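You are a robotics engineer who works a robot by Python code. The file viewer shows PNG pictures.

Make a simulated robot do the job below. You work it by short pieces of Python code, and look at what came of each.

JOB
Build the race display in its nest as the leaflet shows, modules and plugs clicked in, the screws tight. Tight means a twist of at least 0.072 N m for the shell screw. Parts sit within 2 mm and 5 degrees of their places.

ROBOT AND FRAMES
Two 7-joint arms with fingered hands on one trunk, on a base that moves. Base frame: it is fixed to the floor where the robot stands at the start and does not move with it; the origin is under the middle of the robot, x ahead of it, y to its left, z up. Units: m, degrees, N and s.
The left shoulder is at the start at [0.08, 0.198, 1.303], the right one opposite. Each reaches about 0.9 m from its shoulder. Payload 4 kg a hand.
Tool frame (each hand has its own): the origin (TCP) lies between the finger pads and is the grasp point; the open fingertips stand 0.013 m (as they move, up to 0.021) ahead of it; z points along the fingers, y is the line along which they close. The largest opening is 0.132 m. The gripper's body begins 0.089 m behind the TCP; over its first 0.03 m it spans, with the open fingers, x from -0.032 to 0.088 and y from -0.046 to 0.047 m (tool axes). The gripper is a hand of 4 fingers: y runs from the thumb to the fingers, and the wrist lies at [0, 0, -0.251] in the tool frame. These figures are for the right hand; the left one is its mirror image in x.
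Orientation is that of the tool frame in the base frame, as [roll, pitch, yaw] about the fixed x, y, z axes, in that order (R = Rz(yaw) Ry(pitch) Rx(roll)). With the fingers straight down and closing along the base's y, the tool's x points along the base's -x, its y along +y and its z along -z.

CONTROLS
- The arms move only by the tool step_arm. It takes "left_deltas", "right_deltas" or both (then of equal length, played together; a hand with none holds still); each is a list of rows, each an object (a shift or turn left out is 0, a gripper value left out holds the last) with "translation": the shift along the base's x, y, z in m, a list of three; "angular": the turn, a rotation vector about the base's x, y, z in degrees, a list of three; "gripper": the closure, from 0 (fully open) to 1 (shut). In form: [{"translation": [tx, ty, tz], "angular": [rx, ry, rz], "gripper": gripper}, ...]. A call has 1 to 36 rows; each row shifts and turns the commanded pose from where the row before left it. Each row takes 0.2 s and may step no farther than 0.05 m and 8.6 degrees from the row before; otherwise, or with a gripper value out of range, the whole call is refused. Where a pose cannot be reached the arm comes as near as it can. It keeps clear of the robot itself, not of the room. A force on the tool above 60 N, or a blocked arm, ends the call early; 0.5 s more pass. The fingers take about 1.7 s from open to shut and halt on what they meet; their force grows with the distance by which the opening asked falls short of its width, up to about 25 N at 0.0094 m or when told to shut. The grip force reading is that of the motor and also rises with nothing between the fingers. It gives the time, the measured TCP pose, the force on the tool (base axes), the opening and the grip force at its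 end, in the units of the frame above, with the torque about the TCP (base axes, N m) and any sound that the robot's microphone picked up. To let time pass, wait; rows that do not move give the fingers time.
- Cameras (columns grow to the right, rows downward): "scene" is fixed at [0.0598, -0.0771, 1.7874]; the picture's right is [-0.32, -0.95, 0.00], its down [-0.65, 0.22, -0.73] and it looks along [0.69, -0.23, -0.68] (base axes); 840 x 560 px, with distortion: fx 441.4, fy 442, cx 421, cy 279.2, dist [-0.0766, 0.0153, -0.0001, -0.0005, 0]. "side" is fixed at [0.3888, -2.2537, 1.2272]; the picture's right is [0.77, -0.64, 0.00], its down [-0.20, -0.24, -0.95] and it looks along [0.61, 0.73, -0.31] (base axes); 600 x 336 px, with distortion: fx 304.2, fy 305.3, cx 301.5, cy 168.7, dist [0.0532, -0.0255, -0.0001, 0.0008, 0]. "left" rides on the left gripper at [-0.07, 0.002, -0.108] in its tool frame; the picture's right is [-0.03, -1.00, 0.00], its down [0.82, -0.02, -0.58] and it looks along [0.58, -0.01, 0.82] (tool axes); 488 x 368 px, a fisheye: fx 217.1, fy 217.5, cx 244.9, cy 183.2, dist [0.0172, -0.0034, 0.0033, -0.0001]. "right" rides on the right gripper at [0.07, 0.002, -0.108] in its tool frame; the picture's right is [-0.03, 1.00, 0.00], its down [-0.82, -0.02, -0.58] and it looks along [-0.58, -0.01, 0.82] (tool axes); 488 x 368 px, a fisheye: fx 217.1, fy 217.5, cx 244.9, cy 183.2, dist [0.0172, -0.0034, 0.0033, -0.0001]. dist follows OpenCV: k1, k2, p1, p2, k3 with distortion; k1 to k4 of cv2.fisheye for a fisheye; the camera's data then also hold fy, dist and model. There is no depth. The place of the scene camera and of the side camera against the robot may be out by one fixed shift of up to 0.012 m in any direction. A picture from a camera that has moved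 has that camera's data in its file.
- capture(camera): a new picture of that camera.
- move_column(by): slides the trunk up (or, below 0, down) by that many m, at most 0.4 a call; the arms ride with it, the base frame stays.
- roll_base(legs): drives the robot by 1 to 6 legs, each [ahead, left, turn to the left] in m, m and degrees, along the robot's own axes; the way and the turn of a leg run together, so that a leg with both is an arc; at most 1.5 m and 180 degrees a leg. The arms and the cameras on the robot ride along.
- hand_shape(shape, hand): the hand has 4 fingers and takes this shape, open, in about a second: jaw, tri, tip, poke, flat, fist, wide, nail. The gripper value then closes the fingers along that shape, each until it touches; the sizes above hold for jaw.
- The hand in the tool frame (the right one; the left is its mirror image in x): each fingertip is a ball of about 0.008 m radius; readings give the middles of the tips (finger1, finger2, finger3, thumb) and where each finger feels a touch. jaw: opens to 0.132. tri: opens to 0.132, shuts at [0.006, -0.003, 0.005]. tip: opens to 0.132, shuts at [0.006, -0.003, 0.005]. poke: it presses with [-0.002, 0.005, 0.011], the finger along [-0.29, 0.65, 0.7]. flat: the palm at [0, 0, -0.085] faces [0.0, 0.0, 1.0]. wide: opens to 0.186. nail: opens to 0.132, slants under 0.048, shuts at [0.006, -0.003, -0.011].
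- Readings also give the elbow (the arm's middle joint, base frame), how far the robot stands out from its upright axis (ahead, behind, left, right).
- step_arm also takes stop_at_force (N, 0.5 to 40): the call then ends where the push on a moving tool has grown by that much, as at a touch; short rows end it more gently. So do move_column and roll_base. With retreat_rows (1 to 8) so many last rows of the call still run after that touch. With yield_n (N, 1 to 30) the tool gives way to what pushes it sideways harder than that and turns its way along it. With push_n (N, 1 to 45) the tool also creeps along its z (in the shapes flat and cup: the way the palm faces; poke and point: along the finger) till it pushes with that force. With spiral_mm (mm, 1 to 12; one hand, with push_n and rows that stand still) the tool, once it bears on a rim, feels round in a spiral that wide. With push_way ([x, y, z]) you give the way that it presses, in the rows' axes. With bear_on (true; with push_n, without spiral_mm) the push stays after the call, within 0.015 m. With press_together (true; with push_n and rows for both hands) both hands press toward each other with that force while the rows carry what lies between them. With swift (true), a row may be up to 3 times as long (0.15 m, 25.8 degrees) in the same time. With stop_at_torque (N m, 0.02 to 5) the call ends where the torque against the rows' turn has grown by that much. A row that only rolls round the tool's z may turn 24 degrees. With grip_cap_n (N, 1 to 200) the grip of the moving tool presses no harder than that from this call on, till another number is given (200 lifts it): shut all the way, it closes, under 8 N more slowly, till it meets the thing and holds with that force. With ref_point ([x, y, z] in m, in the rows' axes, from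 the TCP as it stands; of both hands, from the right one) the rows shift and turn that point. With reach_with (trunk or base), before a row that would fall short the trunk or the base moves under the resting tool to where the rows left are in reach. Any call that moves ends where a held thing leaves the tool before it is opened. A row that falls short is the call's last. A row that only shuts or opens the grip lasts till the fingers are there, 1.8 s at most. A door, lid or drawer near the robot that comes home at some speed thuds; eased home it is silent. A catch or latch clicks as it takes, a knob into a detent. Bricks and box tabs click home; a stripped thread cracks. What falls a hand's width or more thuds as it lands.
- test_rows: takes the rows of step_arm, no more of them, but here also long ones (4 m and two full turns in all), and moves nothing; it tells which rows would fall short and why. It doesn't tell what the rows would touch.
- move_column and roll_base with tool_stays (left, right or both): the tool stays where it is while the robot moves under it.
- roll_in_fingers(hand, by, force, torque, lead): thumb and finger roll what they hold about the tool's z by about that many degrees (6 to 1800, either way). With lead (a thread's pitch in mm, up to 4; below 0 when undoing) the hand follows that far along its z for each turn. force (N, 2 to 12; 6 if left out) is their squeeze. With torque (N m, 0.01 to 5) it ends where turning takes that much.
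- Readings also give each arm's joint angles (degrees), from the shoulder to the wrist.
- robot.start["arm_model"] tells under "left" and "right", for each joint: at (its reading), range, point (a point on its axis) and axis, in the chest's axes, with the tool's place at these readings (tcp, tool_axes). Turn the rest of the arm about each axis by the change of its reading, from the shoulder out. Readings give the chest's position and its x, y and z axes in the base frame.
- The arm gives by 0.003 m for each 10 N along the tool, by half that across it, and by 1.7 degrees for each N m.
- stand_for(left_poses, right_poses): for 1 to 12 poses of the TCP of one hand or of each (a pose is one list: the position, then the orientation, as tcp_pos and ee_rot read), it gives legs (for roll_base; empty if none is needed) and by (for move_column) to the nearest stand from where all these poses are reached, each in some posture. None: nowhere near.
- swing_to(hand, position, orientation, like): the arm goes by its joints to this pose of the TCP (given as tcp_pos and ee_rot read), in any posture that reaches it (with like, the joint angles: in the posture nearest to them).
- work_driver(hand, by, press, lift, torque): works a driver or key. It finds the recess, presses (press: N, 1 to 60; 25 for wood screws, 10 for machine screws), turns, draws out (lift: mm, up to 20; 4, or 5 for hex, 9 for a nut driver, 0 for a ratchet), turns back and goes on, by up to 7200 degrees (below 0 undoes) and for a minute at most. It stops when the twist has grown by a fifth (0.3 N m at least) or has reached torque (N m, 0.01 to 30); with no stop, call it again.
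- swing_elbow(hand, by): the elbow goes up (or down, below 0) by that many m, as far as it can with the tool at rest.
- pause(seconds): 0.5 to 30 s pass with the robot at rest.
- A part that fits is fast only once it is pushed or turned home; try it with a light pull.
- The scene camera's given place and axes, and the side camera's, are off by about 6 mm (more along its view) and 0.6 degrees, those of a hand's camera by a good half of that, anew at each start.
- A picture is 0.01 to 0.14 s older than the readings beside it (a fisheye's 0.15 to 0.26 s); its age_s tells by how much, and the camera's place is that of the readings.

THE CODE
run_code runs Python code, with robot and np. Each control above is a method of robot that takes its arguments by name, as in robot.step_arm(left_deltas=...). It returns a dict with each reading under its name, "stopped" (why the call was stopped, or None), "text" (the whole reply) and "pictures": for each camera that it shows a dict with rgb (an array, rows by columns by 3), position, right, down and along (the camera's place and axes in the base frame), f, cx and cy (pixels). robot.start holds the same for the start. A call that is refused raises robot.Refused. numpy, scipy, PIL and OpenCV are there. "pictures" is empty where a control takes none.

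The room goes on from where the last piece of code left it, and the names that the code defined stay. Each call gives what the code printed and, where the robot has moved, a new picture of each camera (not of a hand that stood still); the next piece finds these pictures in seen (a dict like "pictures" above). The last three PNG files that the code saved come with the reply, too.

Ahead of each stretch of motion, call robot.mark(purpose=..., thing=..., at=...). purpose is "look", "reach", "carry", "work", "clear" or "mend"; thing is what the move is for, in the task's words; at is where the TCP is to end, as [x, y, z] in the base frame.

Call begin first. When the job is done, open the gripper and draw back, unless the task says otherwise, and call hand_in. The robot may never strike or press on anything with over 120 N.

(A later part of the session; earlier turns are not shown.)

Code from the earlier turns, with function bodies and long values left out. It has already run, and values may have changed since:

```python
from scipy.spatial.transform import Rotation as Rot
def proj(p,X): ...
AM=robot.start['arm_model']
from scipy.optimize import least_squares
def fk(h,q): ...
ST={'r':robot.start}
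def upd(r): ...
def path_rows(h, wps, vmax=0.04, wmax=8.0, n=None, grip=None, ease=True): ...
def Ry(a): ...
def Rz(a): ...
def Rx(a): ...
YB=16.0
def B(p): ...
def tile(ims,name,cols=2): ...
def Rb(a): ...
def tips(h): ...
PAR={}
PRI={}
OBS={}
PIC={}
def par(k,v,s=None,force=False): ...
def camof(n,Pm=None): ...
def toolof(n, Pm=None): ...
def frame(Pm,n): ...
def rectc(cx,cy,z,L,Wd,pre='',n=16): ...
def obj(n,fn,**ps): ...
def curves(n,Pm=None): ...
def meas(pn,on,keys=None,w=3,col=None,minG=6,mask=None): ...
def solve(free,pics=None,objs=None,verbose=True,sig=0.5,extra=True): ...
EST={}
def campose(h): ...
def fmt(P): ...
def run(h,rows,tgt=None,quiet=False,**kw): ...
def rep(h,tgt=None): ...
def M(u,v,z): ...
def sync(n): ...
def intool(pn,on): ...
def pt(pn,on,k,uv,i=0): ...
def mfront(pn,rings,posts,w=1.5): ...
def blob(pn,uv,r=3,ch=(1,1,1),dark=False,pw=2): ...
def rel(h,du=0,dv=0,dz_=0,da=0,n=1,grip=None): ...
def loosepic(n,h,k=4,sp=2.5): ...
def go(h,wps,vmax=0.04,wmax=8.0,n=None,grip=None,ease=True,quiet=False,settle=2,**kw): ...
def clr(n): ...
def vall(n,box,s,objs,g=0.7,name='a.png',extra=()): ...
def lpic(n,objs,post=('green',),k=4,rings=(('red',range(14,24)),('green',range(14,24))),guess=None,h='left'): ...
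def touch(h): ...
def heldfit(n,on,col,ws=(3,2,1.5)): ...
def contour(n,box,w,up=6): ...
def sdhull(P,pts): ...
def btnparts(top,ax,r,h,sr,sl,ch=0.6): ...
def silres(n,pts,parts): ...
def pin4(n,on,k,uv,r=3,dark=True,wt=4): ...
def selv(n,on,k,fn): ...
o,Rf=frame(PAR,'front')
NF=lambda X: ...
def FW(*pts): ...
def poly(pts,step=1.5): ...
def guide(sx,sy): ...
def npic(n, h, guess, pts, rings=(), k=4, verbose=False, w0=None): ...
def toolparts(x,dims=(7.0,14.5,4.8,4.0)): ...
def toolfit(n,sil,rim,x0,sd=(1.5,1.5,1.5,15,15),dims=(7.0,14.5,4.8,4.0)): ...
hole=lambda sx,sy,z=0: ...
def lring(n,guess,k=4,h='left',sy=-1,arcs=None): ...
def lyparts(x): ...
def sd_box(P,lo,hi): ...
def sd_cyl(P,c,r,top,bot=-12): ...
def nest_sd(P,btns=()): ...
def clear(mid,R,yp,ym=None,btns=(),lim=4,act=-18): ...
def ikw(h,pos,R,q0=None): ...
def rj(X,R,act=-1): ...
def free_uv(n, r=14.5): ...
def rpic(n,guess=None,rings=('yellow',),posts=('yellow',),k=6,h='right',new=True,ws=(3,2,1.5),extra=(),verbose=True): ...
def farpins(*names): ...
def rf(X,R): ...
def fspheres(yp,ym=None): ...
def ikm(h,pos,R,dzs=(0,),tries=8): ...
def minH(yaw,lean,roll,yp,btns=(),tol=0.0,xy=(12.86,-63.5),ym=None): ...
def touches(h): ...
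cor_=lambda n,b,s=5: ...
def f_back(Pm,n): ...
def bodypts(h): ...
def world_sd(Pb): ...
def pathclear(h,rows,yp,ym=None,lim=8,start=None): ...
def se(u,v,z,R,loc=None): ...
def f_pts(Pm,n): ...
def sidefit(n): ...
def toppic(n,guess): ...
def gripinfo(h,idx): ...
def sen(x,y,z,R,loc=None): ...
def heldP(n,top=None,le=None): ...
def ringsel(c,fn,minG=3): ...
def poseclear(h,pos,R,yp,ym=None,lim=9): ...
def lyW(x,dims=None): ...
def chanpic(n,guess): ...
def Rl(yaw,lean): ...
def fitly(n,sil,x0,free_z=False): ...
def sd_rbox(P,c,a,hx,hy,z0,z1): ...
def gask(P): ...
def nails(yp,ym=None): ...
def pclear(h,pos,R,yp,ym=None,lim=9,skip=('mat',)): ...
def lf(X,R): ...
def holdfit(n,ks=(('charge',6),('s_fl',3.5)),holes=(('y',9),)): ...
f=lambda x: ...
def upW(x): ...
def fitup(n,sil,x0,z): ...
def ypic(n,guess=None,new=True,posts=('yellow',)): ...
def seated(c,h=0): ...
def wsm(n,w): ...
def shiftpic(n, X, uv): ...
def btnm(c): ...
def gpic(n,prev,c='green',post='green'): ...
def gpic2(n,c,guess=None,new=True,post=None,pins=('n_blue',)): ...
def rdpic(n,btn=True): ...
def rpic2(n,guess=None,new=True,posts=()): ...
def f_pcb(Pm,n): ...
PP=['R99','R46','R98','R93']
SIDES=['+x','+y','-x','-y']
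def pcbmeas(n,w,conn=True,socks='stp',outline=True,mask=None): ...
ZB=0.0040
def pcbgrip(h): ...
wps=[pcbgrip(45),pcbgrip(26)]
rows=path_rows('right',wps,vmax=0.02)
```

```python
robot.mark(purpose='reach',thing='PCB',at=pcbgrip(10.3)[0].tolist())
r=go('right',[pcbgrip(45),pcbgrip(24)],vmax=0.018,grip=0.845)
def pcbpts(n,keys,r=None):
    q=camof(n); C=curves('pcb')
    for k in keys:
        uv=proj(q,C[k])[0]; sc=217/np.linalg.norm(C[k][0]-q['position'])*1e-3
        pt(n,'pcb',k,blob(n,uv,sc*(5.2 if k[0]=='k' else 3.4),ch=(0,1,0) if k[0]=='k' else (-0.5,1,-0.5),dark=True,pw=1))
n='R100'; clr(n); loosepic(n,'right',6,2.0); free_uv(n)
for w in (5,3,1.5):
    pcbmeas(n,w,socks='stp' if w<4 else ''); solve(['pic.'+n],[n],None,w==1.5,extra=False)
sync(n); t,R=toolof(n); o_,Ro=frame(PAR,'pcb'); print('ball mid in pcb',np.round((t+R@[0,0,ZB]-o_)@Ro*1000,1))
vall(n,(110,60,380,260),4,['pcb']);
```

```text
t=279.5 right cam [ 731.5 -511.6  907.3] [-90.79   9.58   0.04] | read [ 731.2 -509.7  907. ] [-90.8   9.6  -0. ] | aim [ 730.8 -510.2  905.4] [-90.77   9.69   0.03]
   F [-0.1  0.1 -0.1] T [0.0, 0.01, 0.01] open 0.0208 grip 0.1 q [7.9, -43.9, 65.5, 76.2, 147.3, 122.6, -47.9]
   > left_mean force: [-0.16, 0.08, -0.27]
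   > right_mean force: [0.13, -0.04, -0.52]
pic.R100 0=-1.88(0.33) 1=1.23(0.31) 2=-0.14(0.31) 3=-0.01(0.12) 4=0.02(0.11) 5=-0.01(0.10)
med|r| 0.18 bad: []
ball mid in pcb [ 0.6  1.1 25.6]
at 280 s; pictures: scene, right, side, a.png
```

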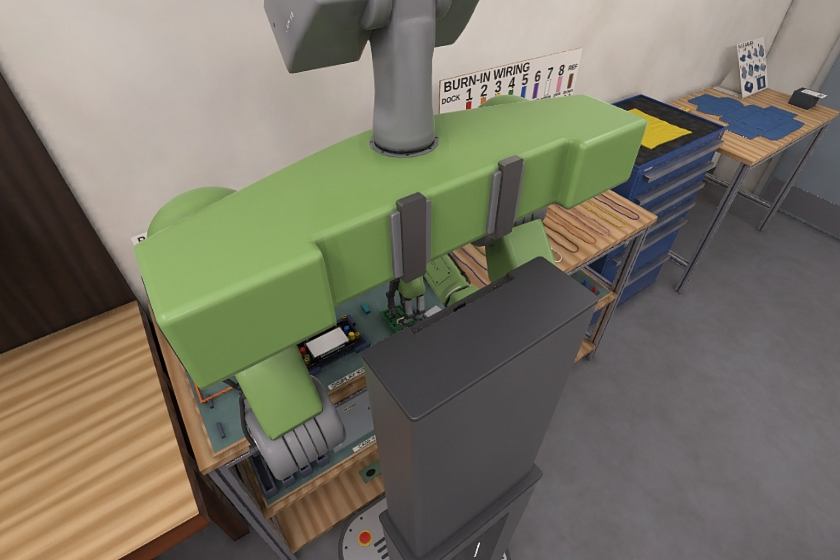

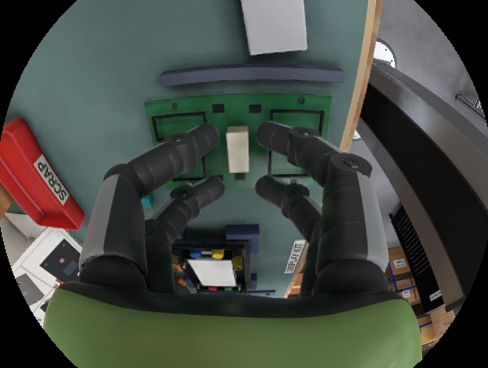

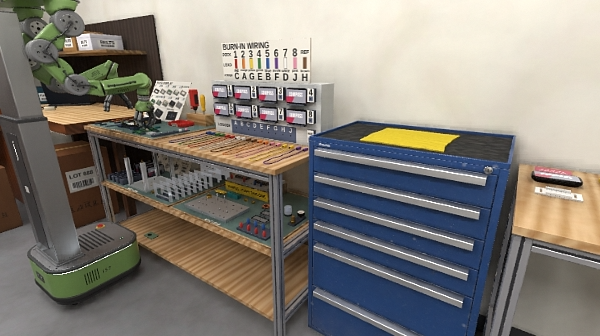

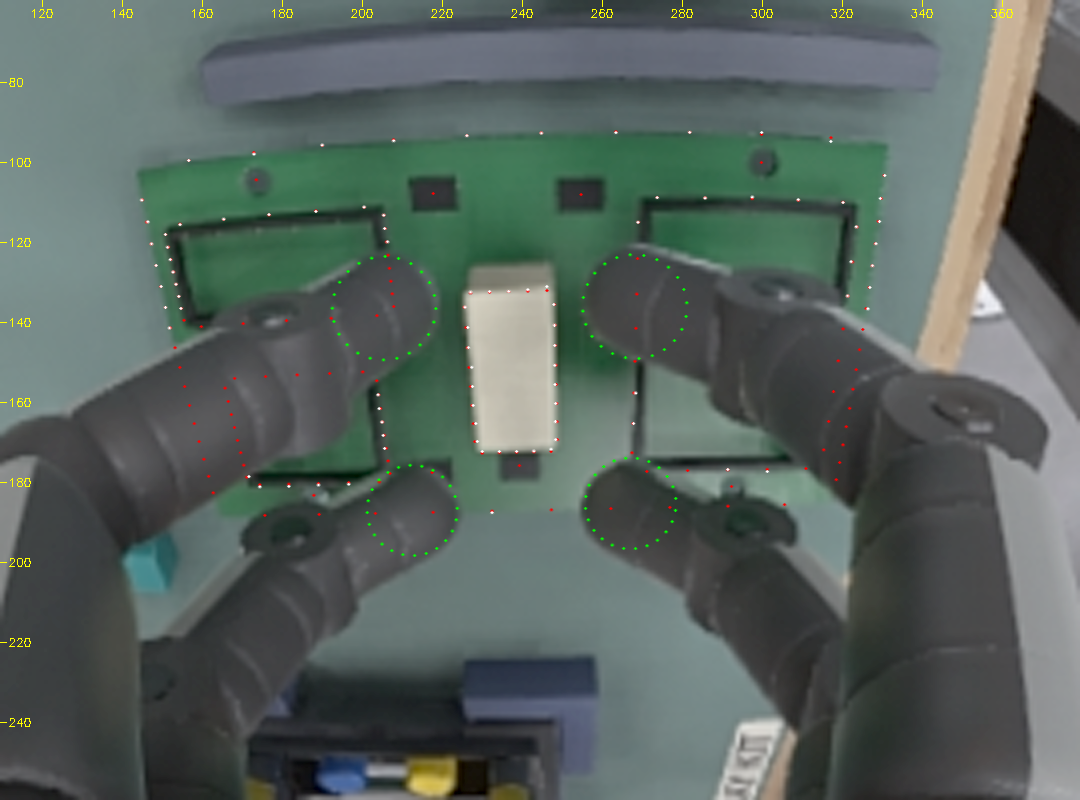

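```python
r=go('right',[pcbgrip(17),pcbgrip(10.3)],vmax=0.004,stop_at_force=2.5)
gripinfo('right',[0,1,2,3])
def pcbpic(n,prev=None,free=None):
    clr(n); loosepic(n,'right',6,2.0); free_uv(n)
    if prev:
        o1=(toolof(prev)[0]-PIC[prev]['tcp'])*1000
        for i in range(3): PAR[f'pic.{n}.{i}']=o1[i]
    for w in (4,2.5,1.5):
        pcbmeas(n,w,socks='stp' if w<3 else ''); solve(['pic.'+n],[n],None,w==1.5,extra=False)
    sync(n); t,R=toolof(n); o_,Ro=frame(PAR,'pcb'); print('ball mid in pcb',np.round((t+R@[0,0,ZB]-o_)@Ro*1000,1))
pcbpic('R101','R100')
vall('R101',(110,80,380,230),4,['pcb']);
```

```text
t=280.2 right cam [ 731.6 -511.2  907.5] [-90.79   9.57   0.09] | read [ 731.3 -509.3  907.2] [-90.8   9.6   0.1] | aim [ 730.8 -507.9  891.9] [-90.77   9.69   0.03]
   F [-0.1  0.1  0.7] T [0.01, -0.03, -0.05] open 0.0208 grip 0.1 q [7.8, -43.9, 65.5, 76.3, 147.3, 122.5, -47.8]
   > stopped in row 1 (right hand): the arm was blocked (arm near the robot's body); the commanded pose is now the measured one
pic.R101 0=-1.23(0.32) 1=0.99(0.31) 2=-0.46(0.31) 3=0.00(0.12) 4=-0.00(0.11) 5=0.00(0.10)
med|r| 0.17 bad: []
ball mid in pcb [ 0.6  0.4 25.6]
at 280 s; pictures: scene, side, a.png
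```

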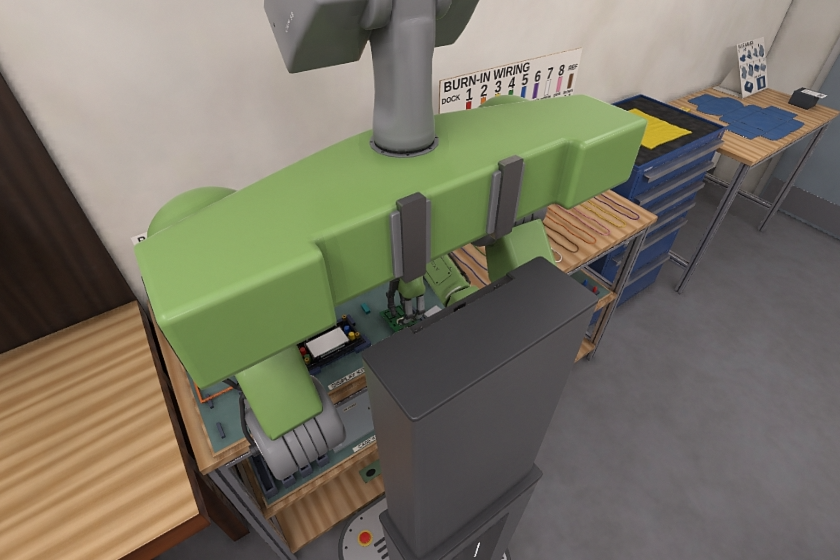

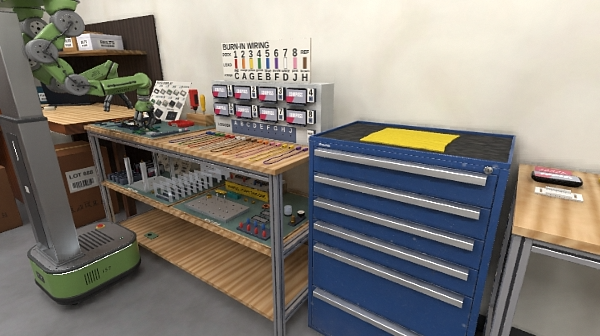

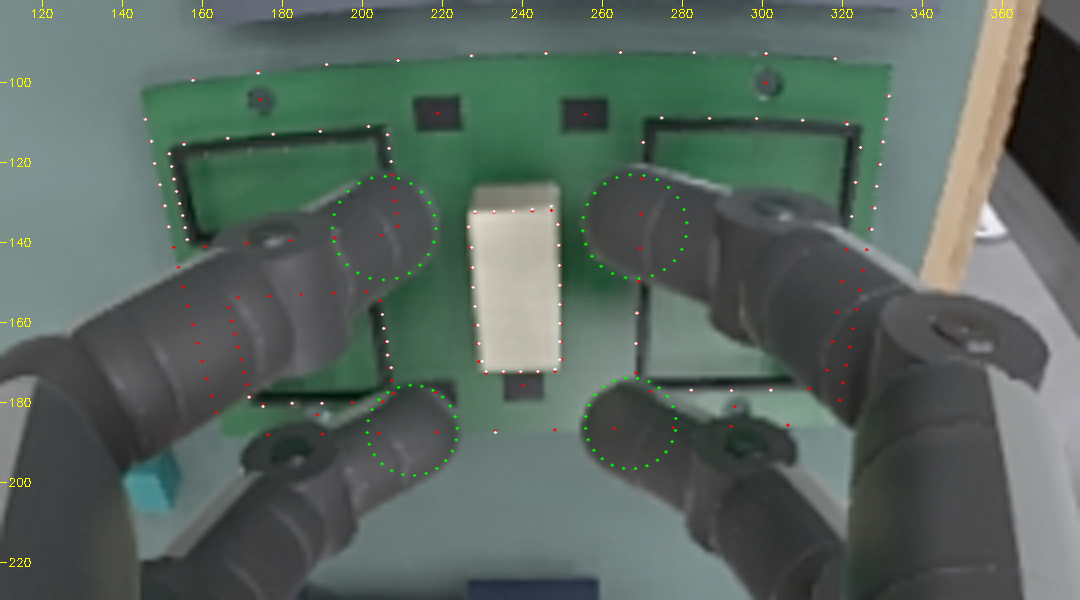

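```python
r=ST['r']; print(np.round(B(r['right_elbow'])*1000), np.round(B(r['left_elbow'])*1000), np.round(B(r['chest position'])*1000), r['trunk travel left (down, up)'])
rows=path_rows('right',[pcbgrip(17),pcbgrip(10.3)],vmax=0.004); print(robot.test_rows(right_deltas=rows)['text'])
print(np.array(AM['right']['range']).tolist())
ch=np.array(r['chest position']); CA=np.array(r['chest axes'])
for q_ in (r['right_joint angles'],[7,-22,25,101,140,134,-54],[-2.2,-54.4,81.3,78.6,130.8,133.9,-47.2]):
    x,Rq,pts_=fk('right',np.array(q_,float)); print(q_,[np.round(B(ch+CA.T@np.array(p_))*1000).tolist() for p_ in pts_])
```

```text
[ 424. -513. 1148.] [ 494. -120. 1138.] [ 367. -317. 1413.] [-0.823, 0.017]
every row is in reach
right fingertips at the last pose, as now bent (base frame): [[0.829, -0.308, 0.884], [0.82, -0.274, 0.89], [0.855, -0.265, 0.89], [0.864, -0.299, 0.884]]
[[-107.0, 107.0], [-66.0, 124.0], [-26.0, 95.0], [2.0, 147.0], [-164.0, 164.0], [-164.0, 164.0], [-172.0, 172.0]]
[7.8, -43.9, 65.5, 76.3, 147.3, 122.5, -47.8] [[444.0, -514.0, 1513.0], [444.0, -514.0, 1413.0], [329.0, -499.0, 1292.0], [423.0, -512.0, 1149.0], [524.0, -525.0, 1127.0], [728.0, -552.0, 1156.0], [728.0, -541.0, 1087.0]]
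[7, -22, 25, 101, 140, 134, -54] [[444.0, -514.0, 1513.0], [444.0, -514.0, 1413.0], [382.0, -507.0, 1258.0], [426.0, -512.0, 1092.0], [529.0, -524.0, 1081.0], [729.0, -548.0, 1131.0], [728.0, -537.0, 1062.0]]
[-2.2, -54.4, 81.3, 78.6, 130.8, 133.9, -47.2] [[444.0, -514.0, 1513.0], [444.0, -514.0, 1413.0], [308.0, -520.0, 1315.0], [416.0, -516.0, 1182.0], [519.0, -511.0, 1174.0], [719.0, -503.0, 1229.0], [719.0, -502.0, 1159.0]]
at 280 s; pictures: scene, side
```

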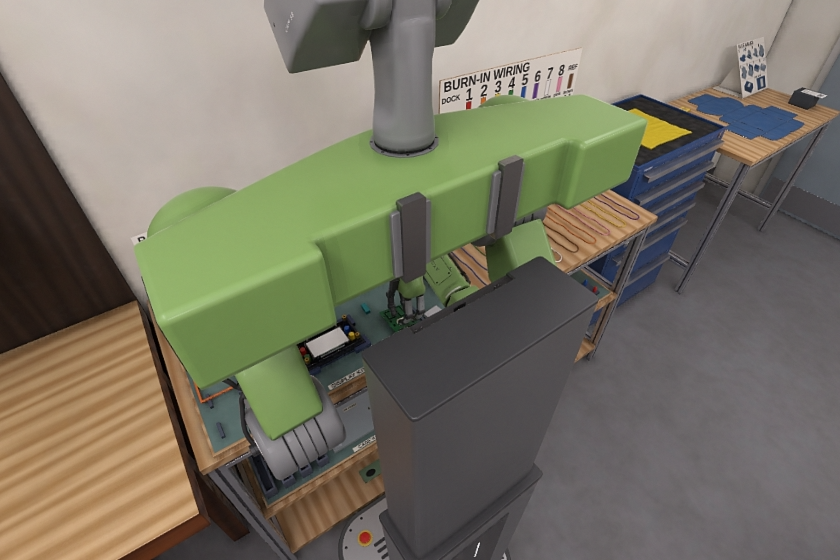

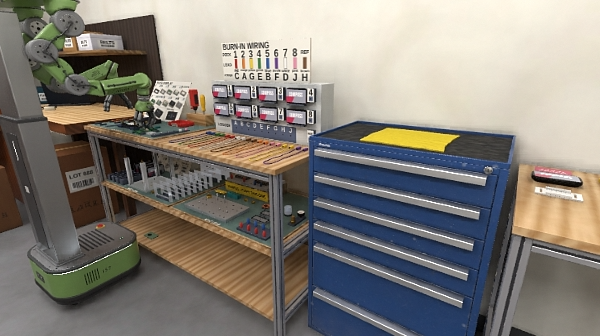

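```python
r=upd(robot.swing_elbow(hand='right',by=-0.04)); EST['right']=campose('right'); rep('right'); print(np.round(B(r['right_elbow'])*1000))
pcbpic('R102','R101')
r=go('right',[pcbgrip(17),pcbgrip(10.3)],vmax=0.004,stop_at_force=2.5)
gripinfo('right',[0,1,2,3])
pcbpic('R103','R102')
vall('R103',(110,80,380,230),4,['pcb']);
```

```text
t=281.1 right cam [ 731.6 -511.5  907.4] [-90.79   9.58   0.1 ] | read [ 731.3 -509.5  907.1] [-90.8   9.6   0.1]
   F [ 0.  -0.6  0. ] T [0.03, 0.02, 0.01] open 0.0208 grip 0.1 q [7.9, -43.6, 64.9, 77.3, 146.7, 123.6, -48.4]
[ 425. -514. 1145.]
pic.R102 0=-1.00(0.33) 1=1.79(0.32) 2=0.50(0.32) 3=0.02(0.12) 4=0.01(0.11) 5=0.00(0.10)
med|r| 0.22 bad: []
ball mid in pcb [ 1.2 -0.1 26.3]
t=283.2 right cam [ 729.4 -510.9  892.3] [-90.8    9.55   0.01] | read [ 729.6 -510.5  892.4] [-90.8   9.6   0.1] | aim [ 730.8 -507.9  891.9] [-90.77   9.69   0.03]
   F [-0.   0.3  0.4] T [-0.02, 0.0, 0.0] open 0.0208 grip 0.1 q [7.8, -42.6, 62.4, 76.9, 148.4, 120.7, -46.9]
   > left_mean force: [0.25, -0.18, -0.47]
   > right_mean force: [0.04, -0.38, 2.5]
   > right_touch: [[0.0181, 0.0203, 0.0118], [-0.0178, 0.0196, 0.0134], -, -]
   > stopped in row 8 (right hand): the force on the tool changed by as much as was asked; the commanded pose now lies on the row's line, as far along as the tool got
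  tip [17.3 17.8  5. ] touch [18.1 20.3 11.8] vec in bench [-2.5  0.4 -6.8]
  tip [-17.7  18.2   5.2] touch [-17.8  19.6  13.4] vec in bench [-1.4  1.5 -8.1]
pic.R103 0=-0.33(0.31) 1=1.75(0.29) 2=0.60(0.30) 3=0.02(0.12) 4=-0.01(0.11) 5=0.01(0.10)
med|r| 0.21 bad: []
ball mid in pcb [-1.1  1.5 11.5]
at 283 s; pictures: scene, right, side, a.png
```

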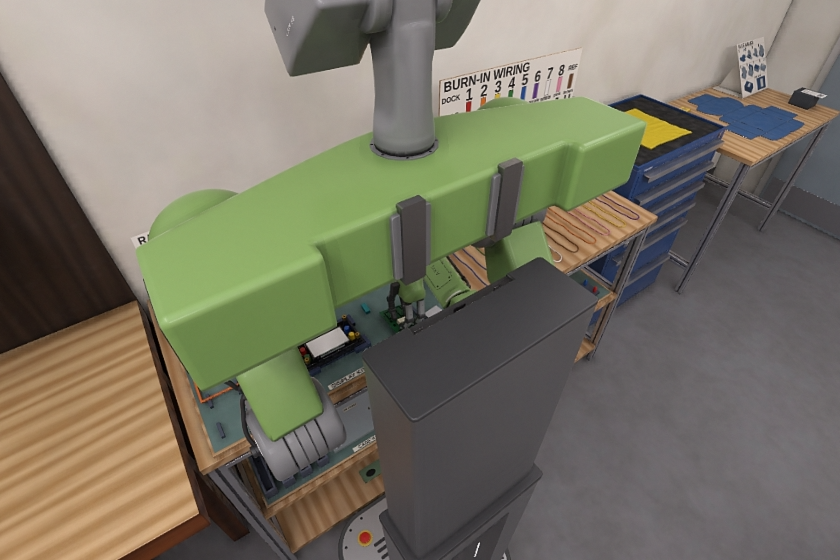

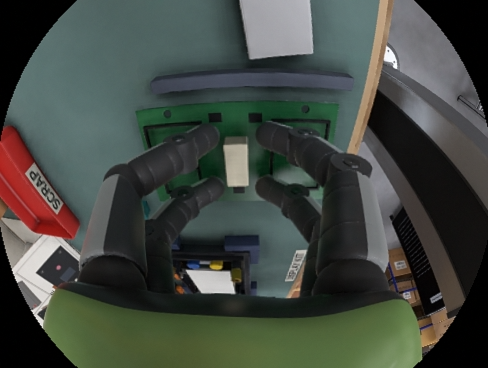

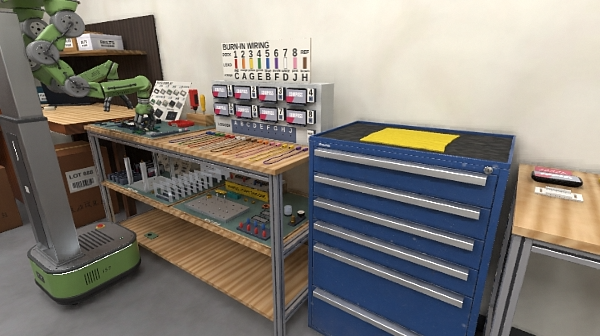

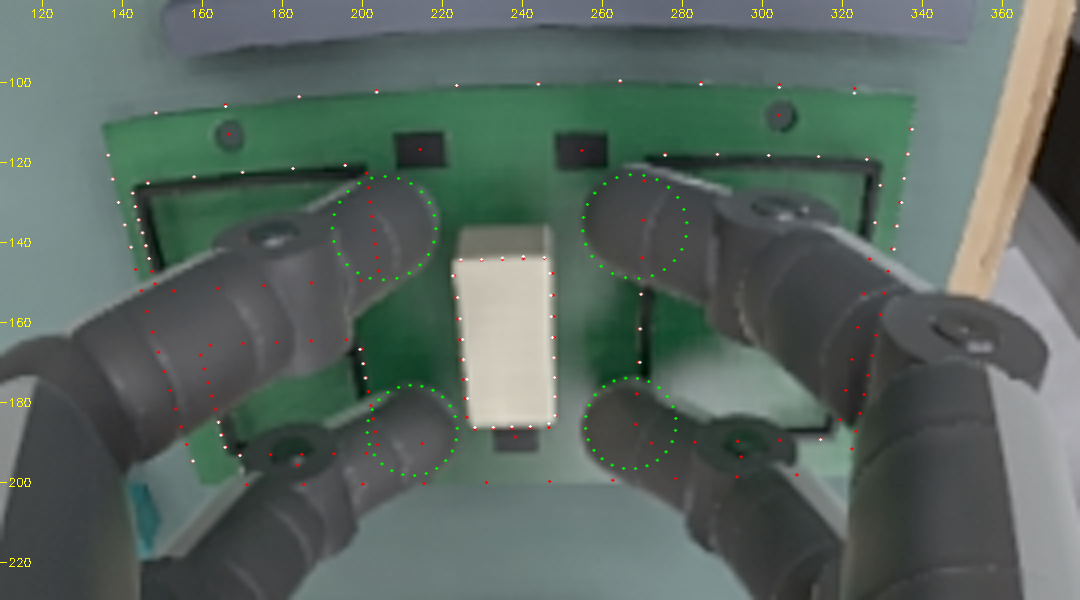

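```python
r=run('right',rel('right',1.2,1.0,0.1)+rel('right',0,0.2,-1.0)+rel('right',n=3,grip=1.0),grip_cap_n=6)
gripinfo('right',[0,1,2,3]); print(tips('right'))
pcbpic('R104','R103')
vall('R104',(110,80,380,230),4,['pcb']);
```

```text
t=284.9 right cam [ 729.7 -510.1  892.2] [-90.93   9.63  -0.02] | read [ 730.8 -509.6  891.7] [-90.8   9.6  -0. ]
   F [-0.3 -0.6 -0.2] T [-0.01, -0.01, 0.02] open 0.0095 grip 6.2 q [7.6, -42.2, 62.2, 76.6, 148.5, 120.5, -46.6]
   > left_mean force: [0.2, -0.21, -0.15]
   > right_mean force: [0.2, 0.04, 0.61]
   > right_touch: [[0.015, 0.0079, 0.005], [-0.0145, 0.007, 0.0055], [-0.0151, -0.0057, 0.0057], [0.0151, -0.0069, 0.005]]
  tip [18.4 11.2  5.1] touch [15.   7.9  5. ] vec in bench [3.4 3.3 0.7]
  tip [-18.4  13.4   5.1] touch [-14.5   7.    5.5] vec in bench [ 6.3 -3.9 -1. ]
  tip [-17.5 -11.3   3.9] touch [-15.1  -5.7   5.7] vec in bench [-5.6 -2.  -2.2]
  tip [ 18.9 -11.5   4.9] touch [15.1 -6.9  5. ] vec in bench [-4.5  3.8  0.5]
[[ 0.0184  0.0112  0.0051]
 [-0.0184  0.0134  0.0051]
 [-0.0175 -0.0113  0.0039]
 [ 0.0189 -0.0115  0.0049]]
pic.R104 0=1.31(0.32) 1=2.40(0.29) 2=0.69(0.30) 3=0.02(0.12) 4=-0.02(0.11) 5=-0.01(0.10)
med|r| 0.18 bad: [(('R104', 'pcb', 'o+y'), -0.6), (('R104', 'pcb', 'c+x'), 0.7), (('R104', 'pcb', 'c+y'), 0.7)]
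ball mid in pcb [-0.1 -0.6 11.3]
at 285 s; pictures: scene, right, side, a.png
```

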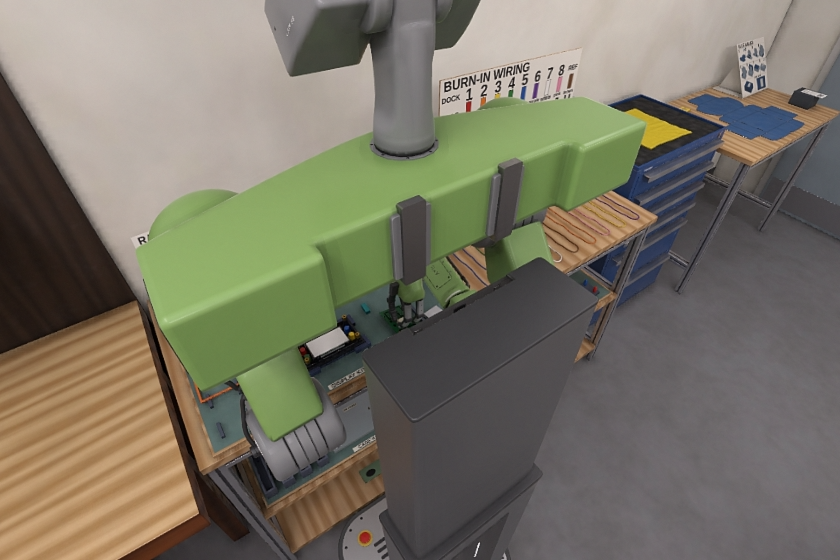

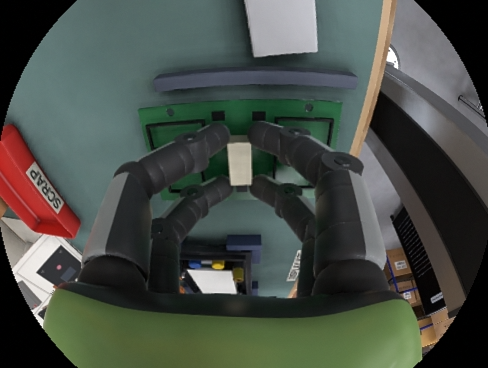

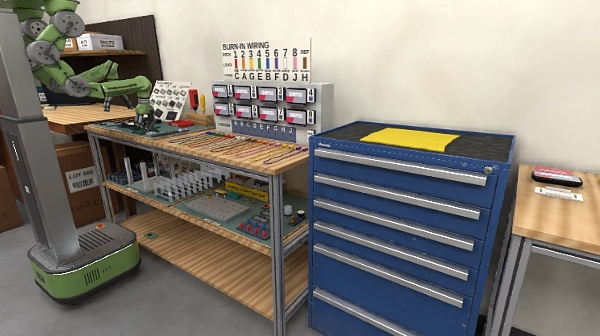

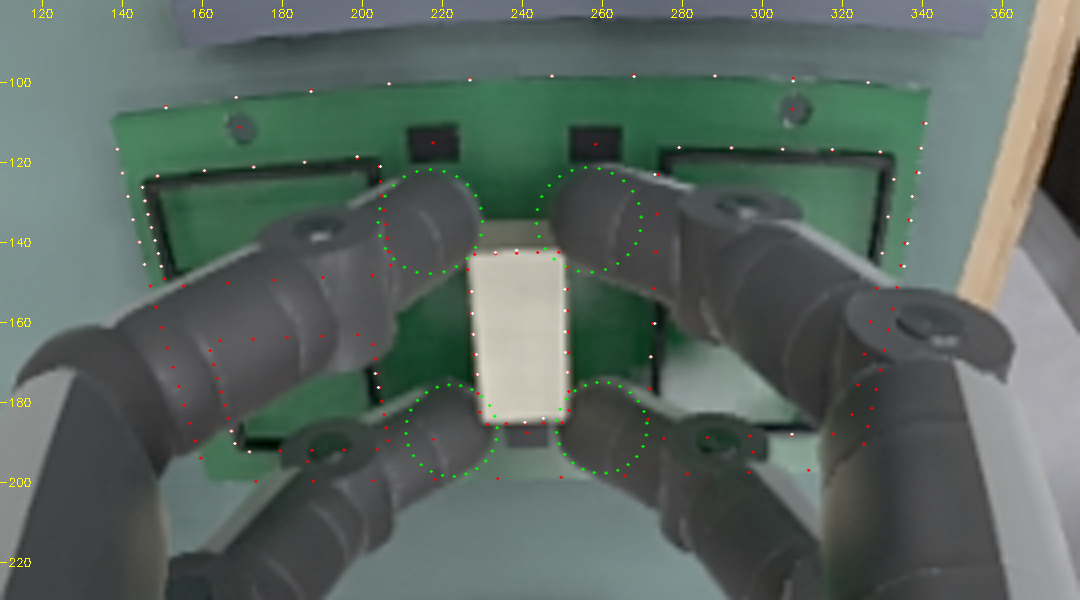

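```python
t,R=toolof('R104'); o_,Ro=frame(PAR,'pcb'); LOCp=R.T@(o_-t); LOCR=R.T@Ro; print(np.round(LOCp*1000,2),np.round(Rot.from_matrix(LOCR@Rx(180)@Rz(180)).as_rotvec(degrees=True),2))
def pcbto(X,Rw): R_=Rw@LOCR.T; return (np.array(X)-R_@LOCp,R_)
def pcbn(x,y,z,da=0): return pcbto(FW((x,y,z))[0],Rf@Rz(da))
wps=[pcbto(o_+Ro[:,2]*0.012,Ro),pcbto(M(735,-495,915),Rz(YB+80)@Ry(-4)),pcbto(M(760,-400,938),Rz(YB+35)),pcbn(0,-5,52),pcbn(0,0,42)]
rows=path_rows('right',wps,vmax=0.02,wmax=7); print(len(rows),robot.test_rows(right_deltas=rows)['text'])
robot.mark(purpose='carry',thing='PCB',at=pcbn(0,0,16.6)[0].tolist())
r=go('right',wps,vmax=0.02,wmax=7)
gripinfo('right',[0,1,2,3])
PCB0={k:PAR[k] for k in PAR if k.startswith('pcb.')}
def setframe(on,o_,Ro,sd=None):
    PAR[on+'.u'],PAR[on+'.v'],PAR[on+'.z']=B(o_)*1000
    def f(x): return Rot.from_matrix((Rz(YB+x[0])@Rot.from_rotvec([x[1],x[2],0],degrees=True).as_matrix()).T@Ro).as_rotvec(degrees=True)
    a0=np.degrees(np.arctan2(Ro[1,0],Ro[0,0]))-YB; s=least_squares(f,[a0,0,0]); PAR[on+'.a'],PAR[on+'.rx'],PAR[on+'.ry']=s.x
    for k,e in zip(('u','v','z','a','rx','ry'),sd or (3,3,3,2,1,1)): PRI[on+'.'+k]=(PAR[on+'.'+k],e)
for k in [k for k in OBS if k[1]=='pcb']: OBS[('_'+k[0],)+k[1:]]=OBS.pop(k)
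for k in [k for k in OBS if k[0].startswith('_')]: del OBS[k]
n='R105'; clr(n); loosepic(n,'right',6,2.0); free_uv(n); t,R=toolof(n); setframe('pcb',t+R@LOCp,R@LOCR)
vall(n,(90,40,400,280),4,['pcb','front']);
clr('L39'); loosepic('L39','left',6,2.0); vall('L39',(170,190,300,305),7,['pcb','front'],name='b.png');
```

```text
[-0.06  0.56 15.34] [ 0.   -0.04 -0.17]
16 every row is in reach
right fingertips at the last pose, as now bent (base frame): [[0.809, -0.074, 0.932], [0.843, -0.064, 0.932], [0.85, -0.087, 0.932], [0.814, -0.097, 0.932]]
t=288.9 right cam [ 776.2 -308.3  938.3] [179.31  -0.18   0.24] | read [ 775.4 -308.2  937.6] [179.5  -0.2   0.3] | aim [ 776.5 -306.3  938.9] [179.32  -0.04  -0.  ]
   F [-0.1  1.1  0. ] T [-0.01, 0.02, 0.0] open 0.0094 grip 6.2 q [-32.1, -10.4, 43.0, 77.4, 124.0, 142.5, 67.0]
   > left_mean force: [0.19, -0.14, -0.46]
   > right_mean force: [0.09, 0.07, -0.58]
   > right_touch: [[0.0152, 0.007, 0.0052], [-0.0153, 0.0078, 0.0051], [-0.0146, -0.0056, 0.0039], [0.0145, -0.0071, 0.0055]]
  tip [18.4 11.2  5.1] touch [15.2  7.   5.2] vec in bench [ 3.1 -4.2 -0.1]
  tip [-18.4  13.4   5.1] touch [-15.3   7.8   5.1] vec in bench [-3.2 -5.6  0. ]
  tip [-17.5 -11.3   3.9] touch [-14.6  -5.6   3.9] vec in bench [-2.8  5.7 -0. ]
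  tip [ 18.9 -11.5   4.9] touch [14.5 -7.1  5.5] vec in bench [ 4.5  4.3 -0.6]
at 289 s; pictures: scene, right, side, a.png, b.png
```

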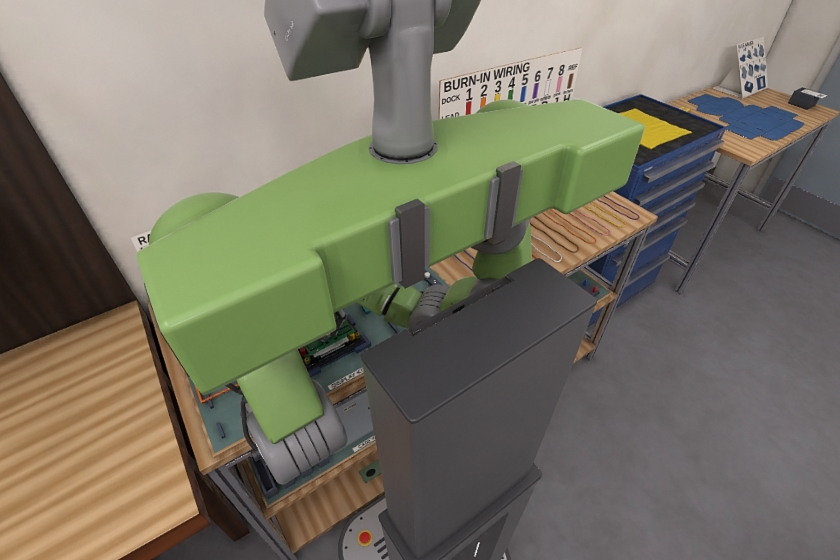

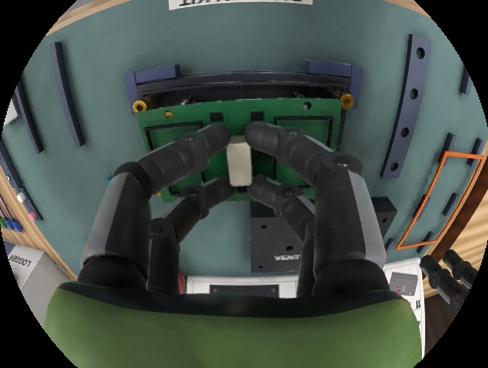

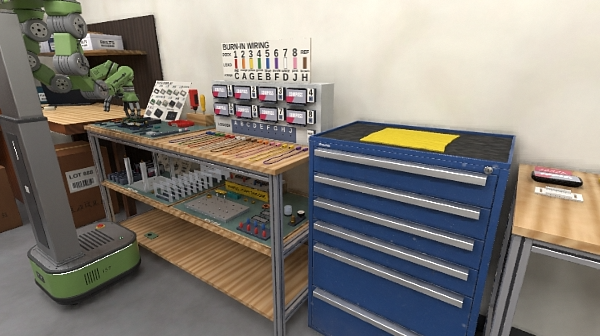

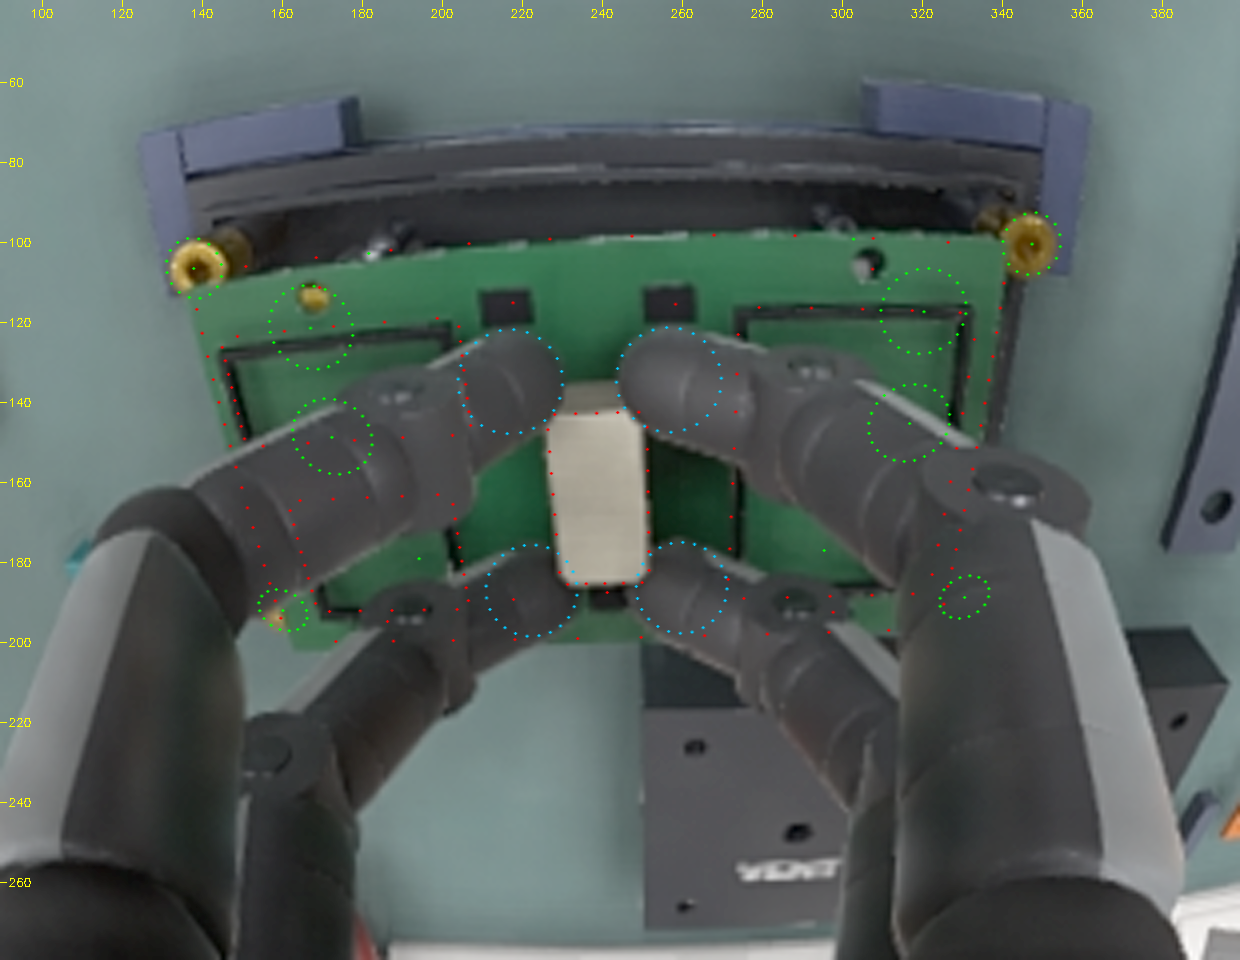

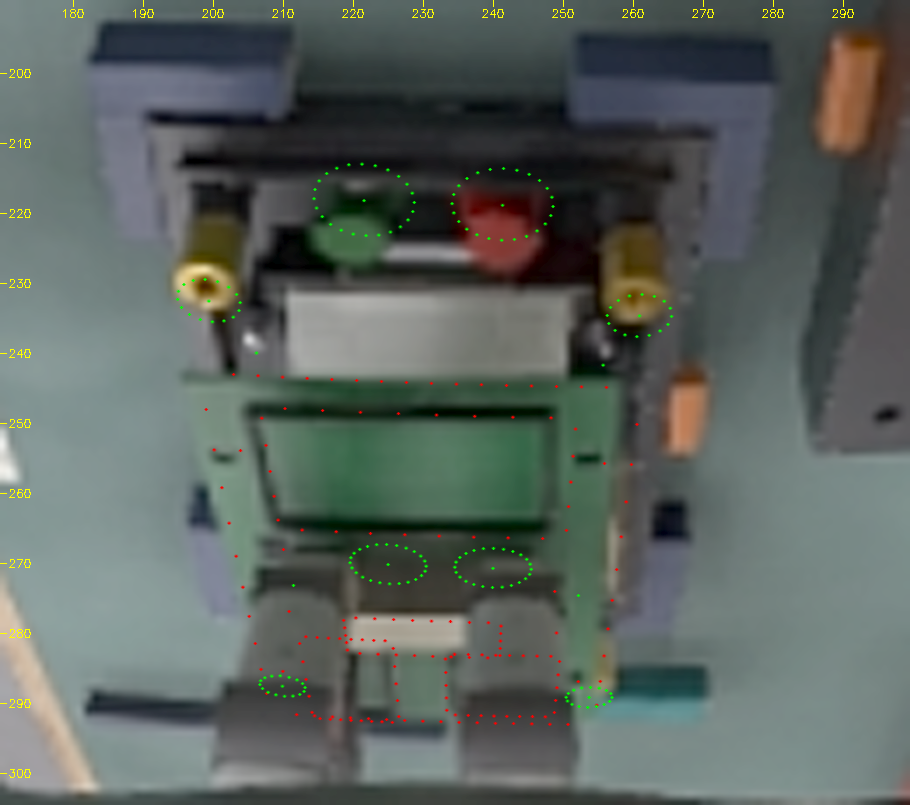

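```python
def gm(n,on,keys,w,col,minG,mask=None): meas(n,on,keys,w,col,minG,mask=mask)
def fitR(n):
    for w in (2.5,1.5):
        mfront(n,[],[('yellow',selv(n,'front','p_yellow',lambda x,y:True)),'green'],w)
        q=camof(n); C=curves('front')
        for k in ('pc_yellow','pc_green'): pin4(n,'front',k,proj(q,C[k])[0],3.5,True,2)
        solve(['pic.'+n],[n],['front'],w==1.5,extra=False)
def fitL(n):
    for w in (4,2.5,1.5):
        mfront(n,[],['green','red'],w)
        if w<3: farpins('n_green','n_red')(n,w)
        solve(['pic.'+n],[n],['front'],w==1.5,extra=False)
def pcbR(n,w):
    lim=lambda uv:uv[:,1]<284
    meas(n,'pcb',['o'+s for s in SIDES],w,[0.5,-1,0.5],4,mask=lim)
    meas(n,'pcb',['c'+s for s in SIDES],w,[-.7,-.3,-.6],15,mask=lim)
    for k in 'stp': meas(n,'pcb',[k+s for s in SIDES],min(w,2),[-0.3,1,-0.3],5,mask=lim)
    if w<3: pcbpts(n,['k0','k1'])
def pcbL(n,w,ymax=271):
    lim=lambda uv:uv[:,1]<ymax
    meas(n,'pcb',['o+y','o+x','o-x'],w,[0.5,-1,0.5],4,mask=lim)
    meas(n,'pcb',['s'+s for s in SIDES],min(w,1.5),[-0.3,1,-0.3],5,mask=lim)
def pcbrep():
    o_,Ro=frame(PAR,'pcb'); print('PCB in nest',NF(o_),'rot',np.round(Rot.from_matrix(Rf.T@Ro).as_rotvec(degrees=True),2)); C=curves('pcb'); print({k:NF(C[k][0]).tolist() for k in C if k[0]=='h'})
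fitR('R105'); shiftpic('L39',curves('front')['pc_green'][0],(198.8,230.2)); fitL('L39')
t,R=toolof('R105'); setframe('pcb',t+R@LOCp,R@LOCR)
for w in (3,2,1.5):
    pcbR('R105',w); solve(['pcb'],['R105'],['pcb'],w==1.5,extra=False)
pcbrep()
for w in (2,1.5):
    pcbR('R105',w); pcbL('L39',w); solve(['pcb','pic.R105','pic.L39'],['R105','L39'],None,w==1.5,extra=False)
pcbrep(); sync('R105'); print(intool('R105','pcb'))
vall('R105',(110,80,380,230),4,['pcb','front']);vall('L39',(185,215,275,295),10,['pcb','front'],name='b.png');
```

```text
pic.R105 0=-0.86(0.34) 1=-0.21(0.40) 2=1.45(0.33) 3=0.01(0.12) 4=0.01(0.12) 5=-0.04(0.09)
med|r| 0.15 bad: []
pic.L39 0=1.07(0.63) 1=-1.48(1.11) 2=1.64(1.04) 3=-0.03(0.12) 4=-0.04(0.12) 5=-0.01(0.11)
med|r| 0.22 bad: []
pcb u=775.18(0.16) v=-307.89(0.12) z=925.85(0.28) a=1.08(0.20) rx=0.24(0.30) ry=-0.10(0.48)
med|r| 0.18 bad: [(('R105', 'pcb', 'c+x'), 1.0), (('R105', 'pcb', 's+y'), 0.6)]
PCB in nest [-1.4 -2.2 44.3] rot [ 0.25 -0.1   1.6 ]
{'h11': [29.8, 40.7, 44.5], 'h1-1': [32.2, -43.3, 44.2], 'h-11': [-34.9, 38.9, 44.4], 'h-1-1': [-32.5, -45.1, 44.1]}
pcb u=775.32(0.21) v=-307.79(0.23) z=925.36(0.34) a=0.98(0.21) rx=-0.11(0.26) ry=0.09(0.44)
pic.R105 0=-0.79(0.33) 1=-0.02(0.38) 2=1.24(0.31) 3=-0.04(0.11) 4=0.02(0.12) 5=-0.04(0.09)
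pic.L39 0=1.02(0.61) 1=-1.33(0.94) 2=1.98(0.90) 3=-0.02(0.11) 4=-0.05(0.11) 5=-0.02(0.11)
med|r| 0.19 bad: [(('R105', 'pcb', 'o+x'), -0.7), (('R105', 'pcb', 'c+x'), 0.8), (('L39', 'pcb', 's+y'), -0.8)]
PCB in nest [-1.2 -2.1 43.8] rot [-0.11  0.09  1.5 ]
{'h11': [30.0, 40.8, 43.7], 'h1-1': [32.2, -43.2, 43.8], 'h-11': [-34.7, 39.1, 43.8], 'h-1-1': [-32.5, -44.9, 43.9]}
(array([ 0.04,  0.47, 14.13]), array([178.29,   0.13,   0.16]))
at 289 s; pictures: a.png, b.png
```

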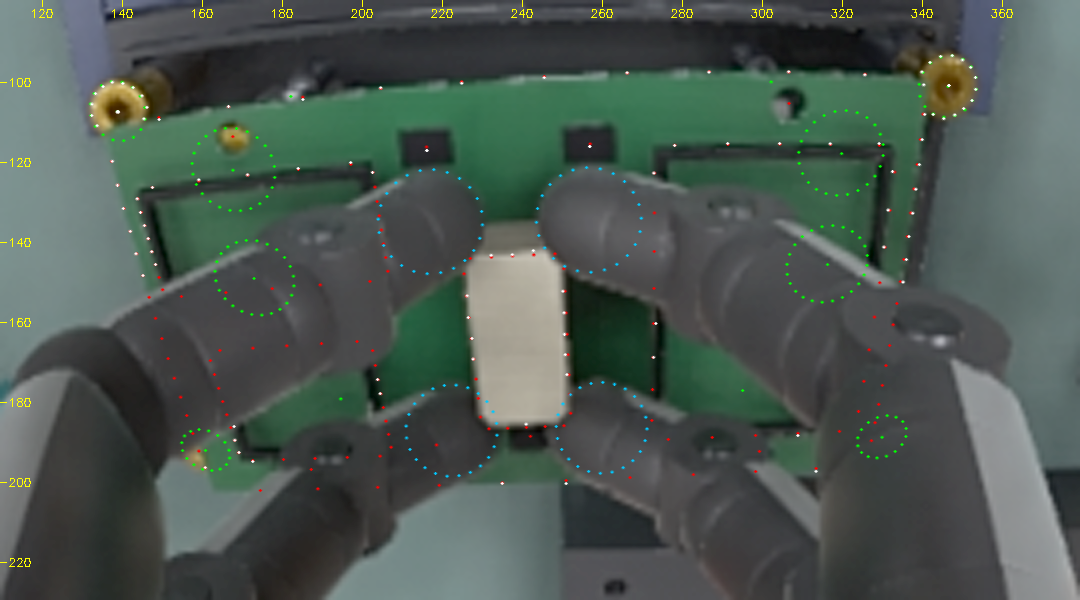

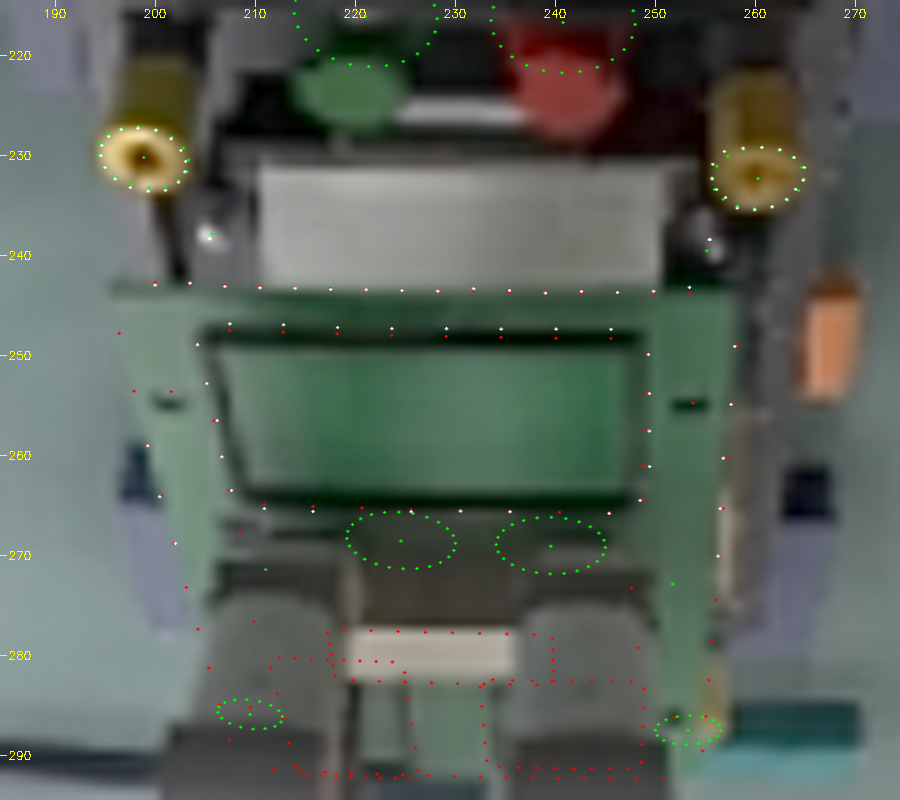

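```python
def regrip(n):
    global LOCp,LOCR
    t,R=toolof(n); o_,Ro=frame(PAR,'pcb'); LOCp=R.T@(o_-t); LOCR=R.T@Ro
def pcbcheck(nr,nl,pr,pl,ymax=271):
    for k in [k for k in OBS if k[1]=='pcb']: del OBS[k]
    for n,h,p_ in ((nr,'right',pr),(nl,'left',pl)):
        clr(n); loosepic(n,h,6,2.0); free_uv(n); t_=toolof(p_)[0]; d=((t_-PIC[p_]['tcp']) if h=='right' else (t_-toolof(n)[0]))*1000
        for i in range(3): PAR[f'pic.{n}.{i}']=d[i]
    fitR(nr); fitL(nl)
    t,R=toolof(nr); setframe('pcb',t+R@LOCp,R@LOCR,(1,1,1,1,0.5,0.5))
    for w in (2,1.5):
        pcbR(nr,w); solve(['pcb'],[nr],['pcb'],False,extra=False)
    pcbrep()
    for w in (2,1.5):
        pcbR(nr,w); pcbL(nl,w,ymax); solve(['pcb','pic.'+nr,'pic.'+nl],[nr,nl],None,w==1.5,extra=False)
    pcbrep(); sync(nr); regrip(nr); print(intool(nr,'pcb'))
    vall(nr,(110,80,380,230),4,['pcb','front']);vall(nl,(185,215,275,295),10,['pcb','front'],name='b.png')
regrip('R105')
r=go('right',[pcbn(0,0,41),pcbn(0,0,36)],vmax=0.004,wmax=2)
pcbcheck('R106','L40','R105','L39',268)
```

```text
t=290.2 right cam [ 775.6 -304.7  929.8] [178.09   0.04  -0.07] | read [ 776.3 -303.2  928.1] [178.    0.2  -0.2] | aim [ 776.6 -306.2  931.7] [177.77  -0.13   0.16]
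   F [ 0.5 -0.1  0.1] T [0.01, 0.0, 0.02] open 0.0094 grip 6.0 q [-32.3, -9.3, 40.4, 78.1, 126.2, 139.9, 70.5]
   > left_mean force: [0.13, -0.29, -0.15]
   > right_mean force: [-0.08, -0.01, -0.1]
   > right_touch: [[0.0155, 0.0072, 0.0052], [-0.0149, 0.0079, 0.0048], [-0.0148, -0.006, 0.005], [0.0151, -0.0067, 0.0051]]
pic.R106 0=1.04(0.32) 1=0.00(0.38) 2=0.90(0.29) 3=0.01(0.12) 4=-0.01(0.12) 5=-0.04(0.09)
med|r| 0.17 bad: []
pic.L40 0=0.88(0.62) 1=-1.30(1.12) 2=1.99(1.04) 3=-0.03(0.12) 4=-0.03(0.12) 5=-0.01(0.12)
med|r| 0.14 bad: [(('L40', 'front', 'n_green'), 2.3), (('L40', 'front', 'n_red'), -5.3)]
PCB in nest [-0.1  1.2 35.3] rot [ 0.49 -0.18  0.48]
{'h11': [31.9, 43.4, 35.8], 'h1-1': [32.7, -40.6, 35.0], 'h-11': [-32.8, 42.9, 35.6], 'h-1-1': [-32.1, -41.1, 34.8]}
pcb u=776.58(0.19) v=-304.54(0.21) z=916.53(0.31) a=-0.12(0.19) rx=0.21(0.23) ry=-0.15(0.36)
pic.R106 0=1.06(0.30) 1=0.11(0.36) 2=0.81(0.27) 3=-0.02(0.11) 4=-0.01(0.12) 5=-0.04(0.09)
pic.L40 0=0.85(0.60) 1=-1.17(0.93) 2=2.24(0.89) 3=-0.02(0.11) 4=-0.03(0.11) 5=-0.01(0.11)
med|r| 0.18 bad: [(('L40', 'front', 'n_green'), 2.3), (('L40', 'front', 'n_red'), -5.4), (('R106', 'pcb', 'c+x'), 0.8), (('R106', 'pcb', 'c+y'), 0.7)]
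PCB in nest [ 0.   1.2 35. ] rot [ 0.21 -0.15  0.4 ]
{'h11': [32.1, 43.4, 35.2], 'h1-1': [32.7, -40.6, 34.9], 'h-11': [-32.7, 43.0, 35.0], 'h-1-1': [-32.1, -41.0, 34.7]}
(array([ 0.07,  0.47, 14.13]), array([178.17,   0.11,   0.16]))
at 290 s; pictures: scene, right, side, a.png, b.png
```

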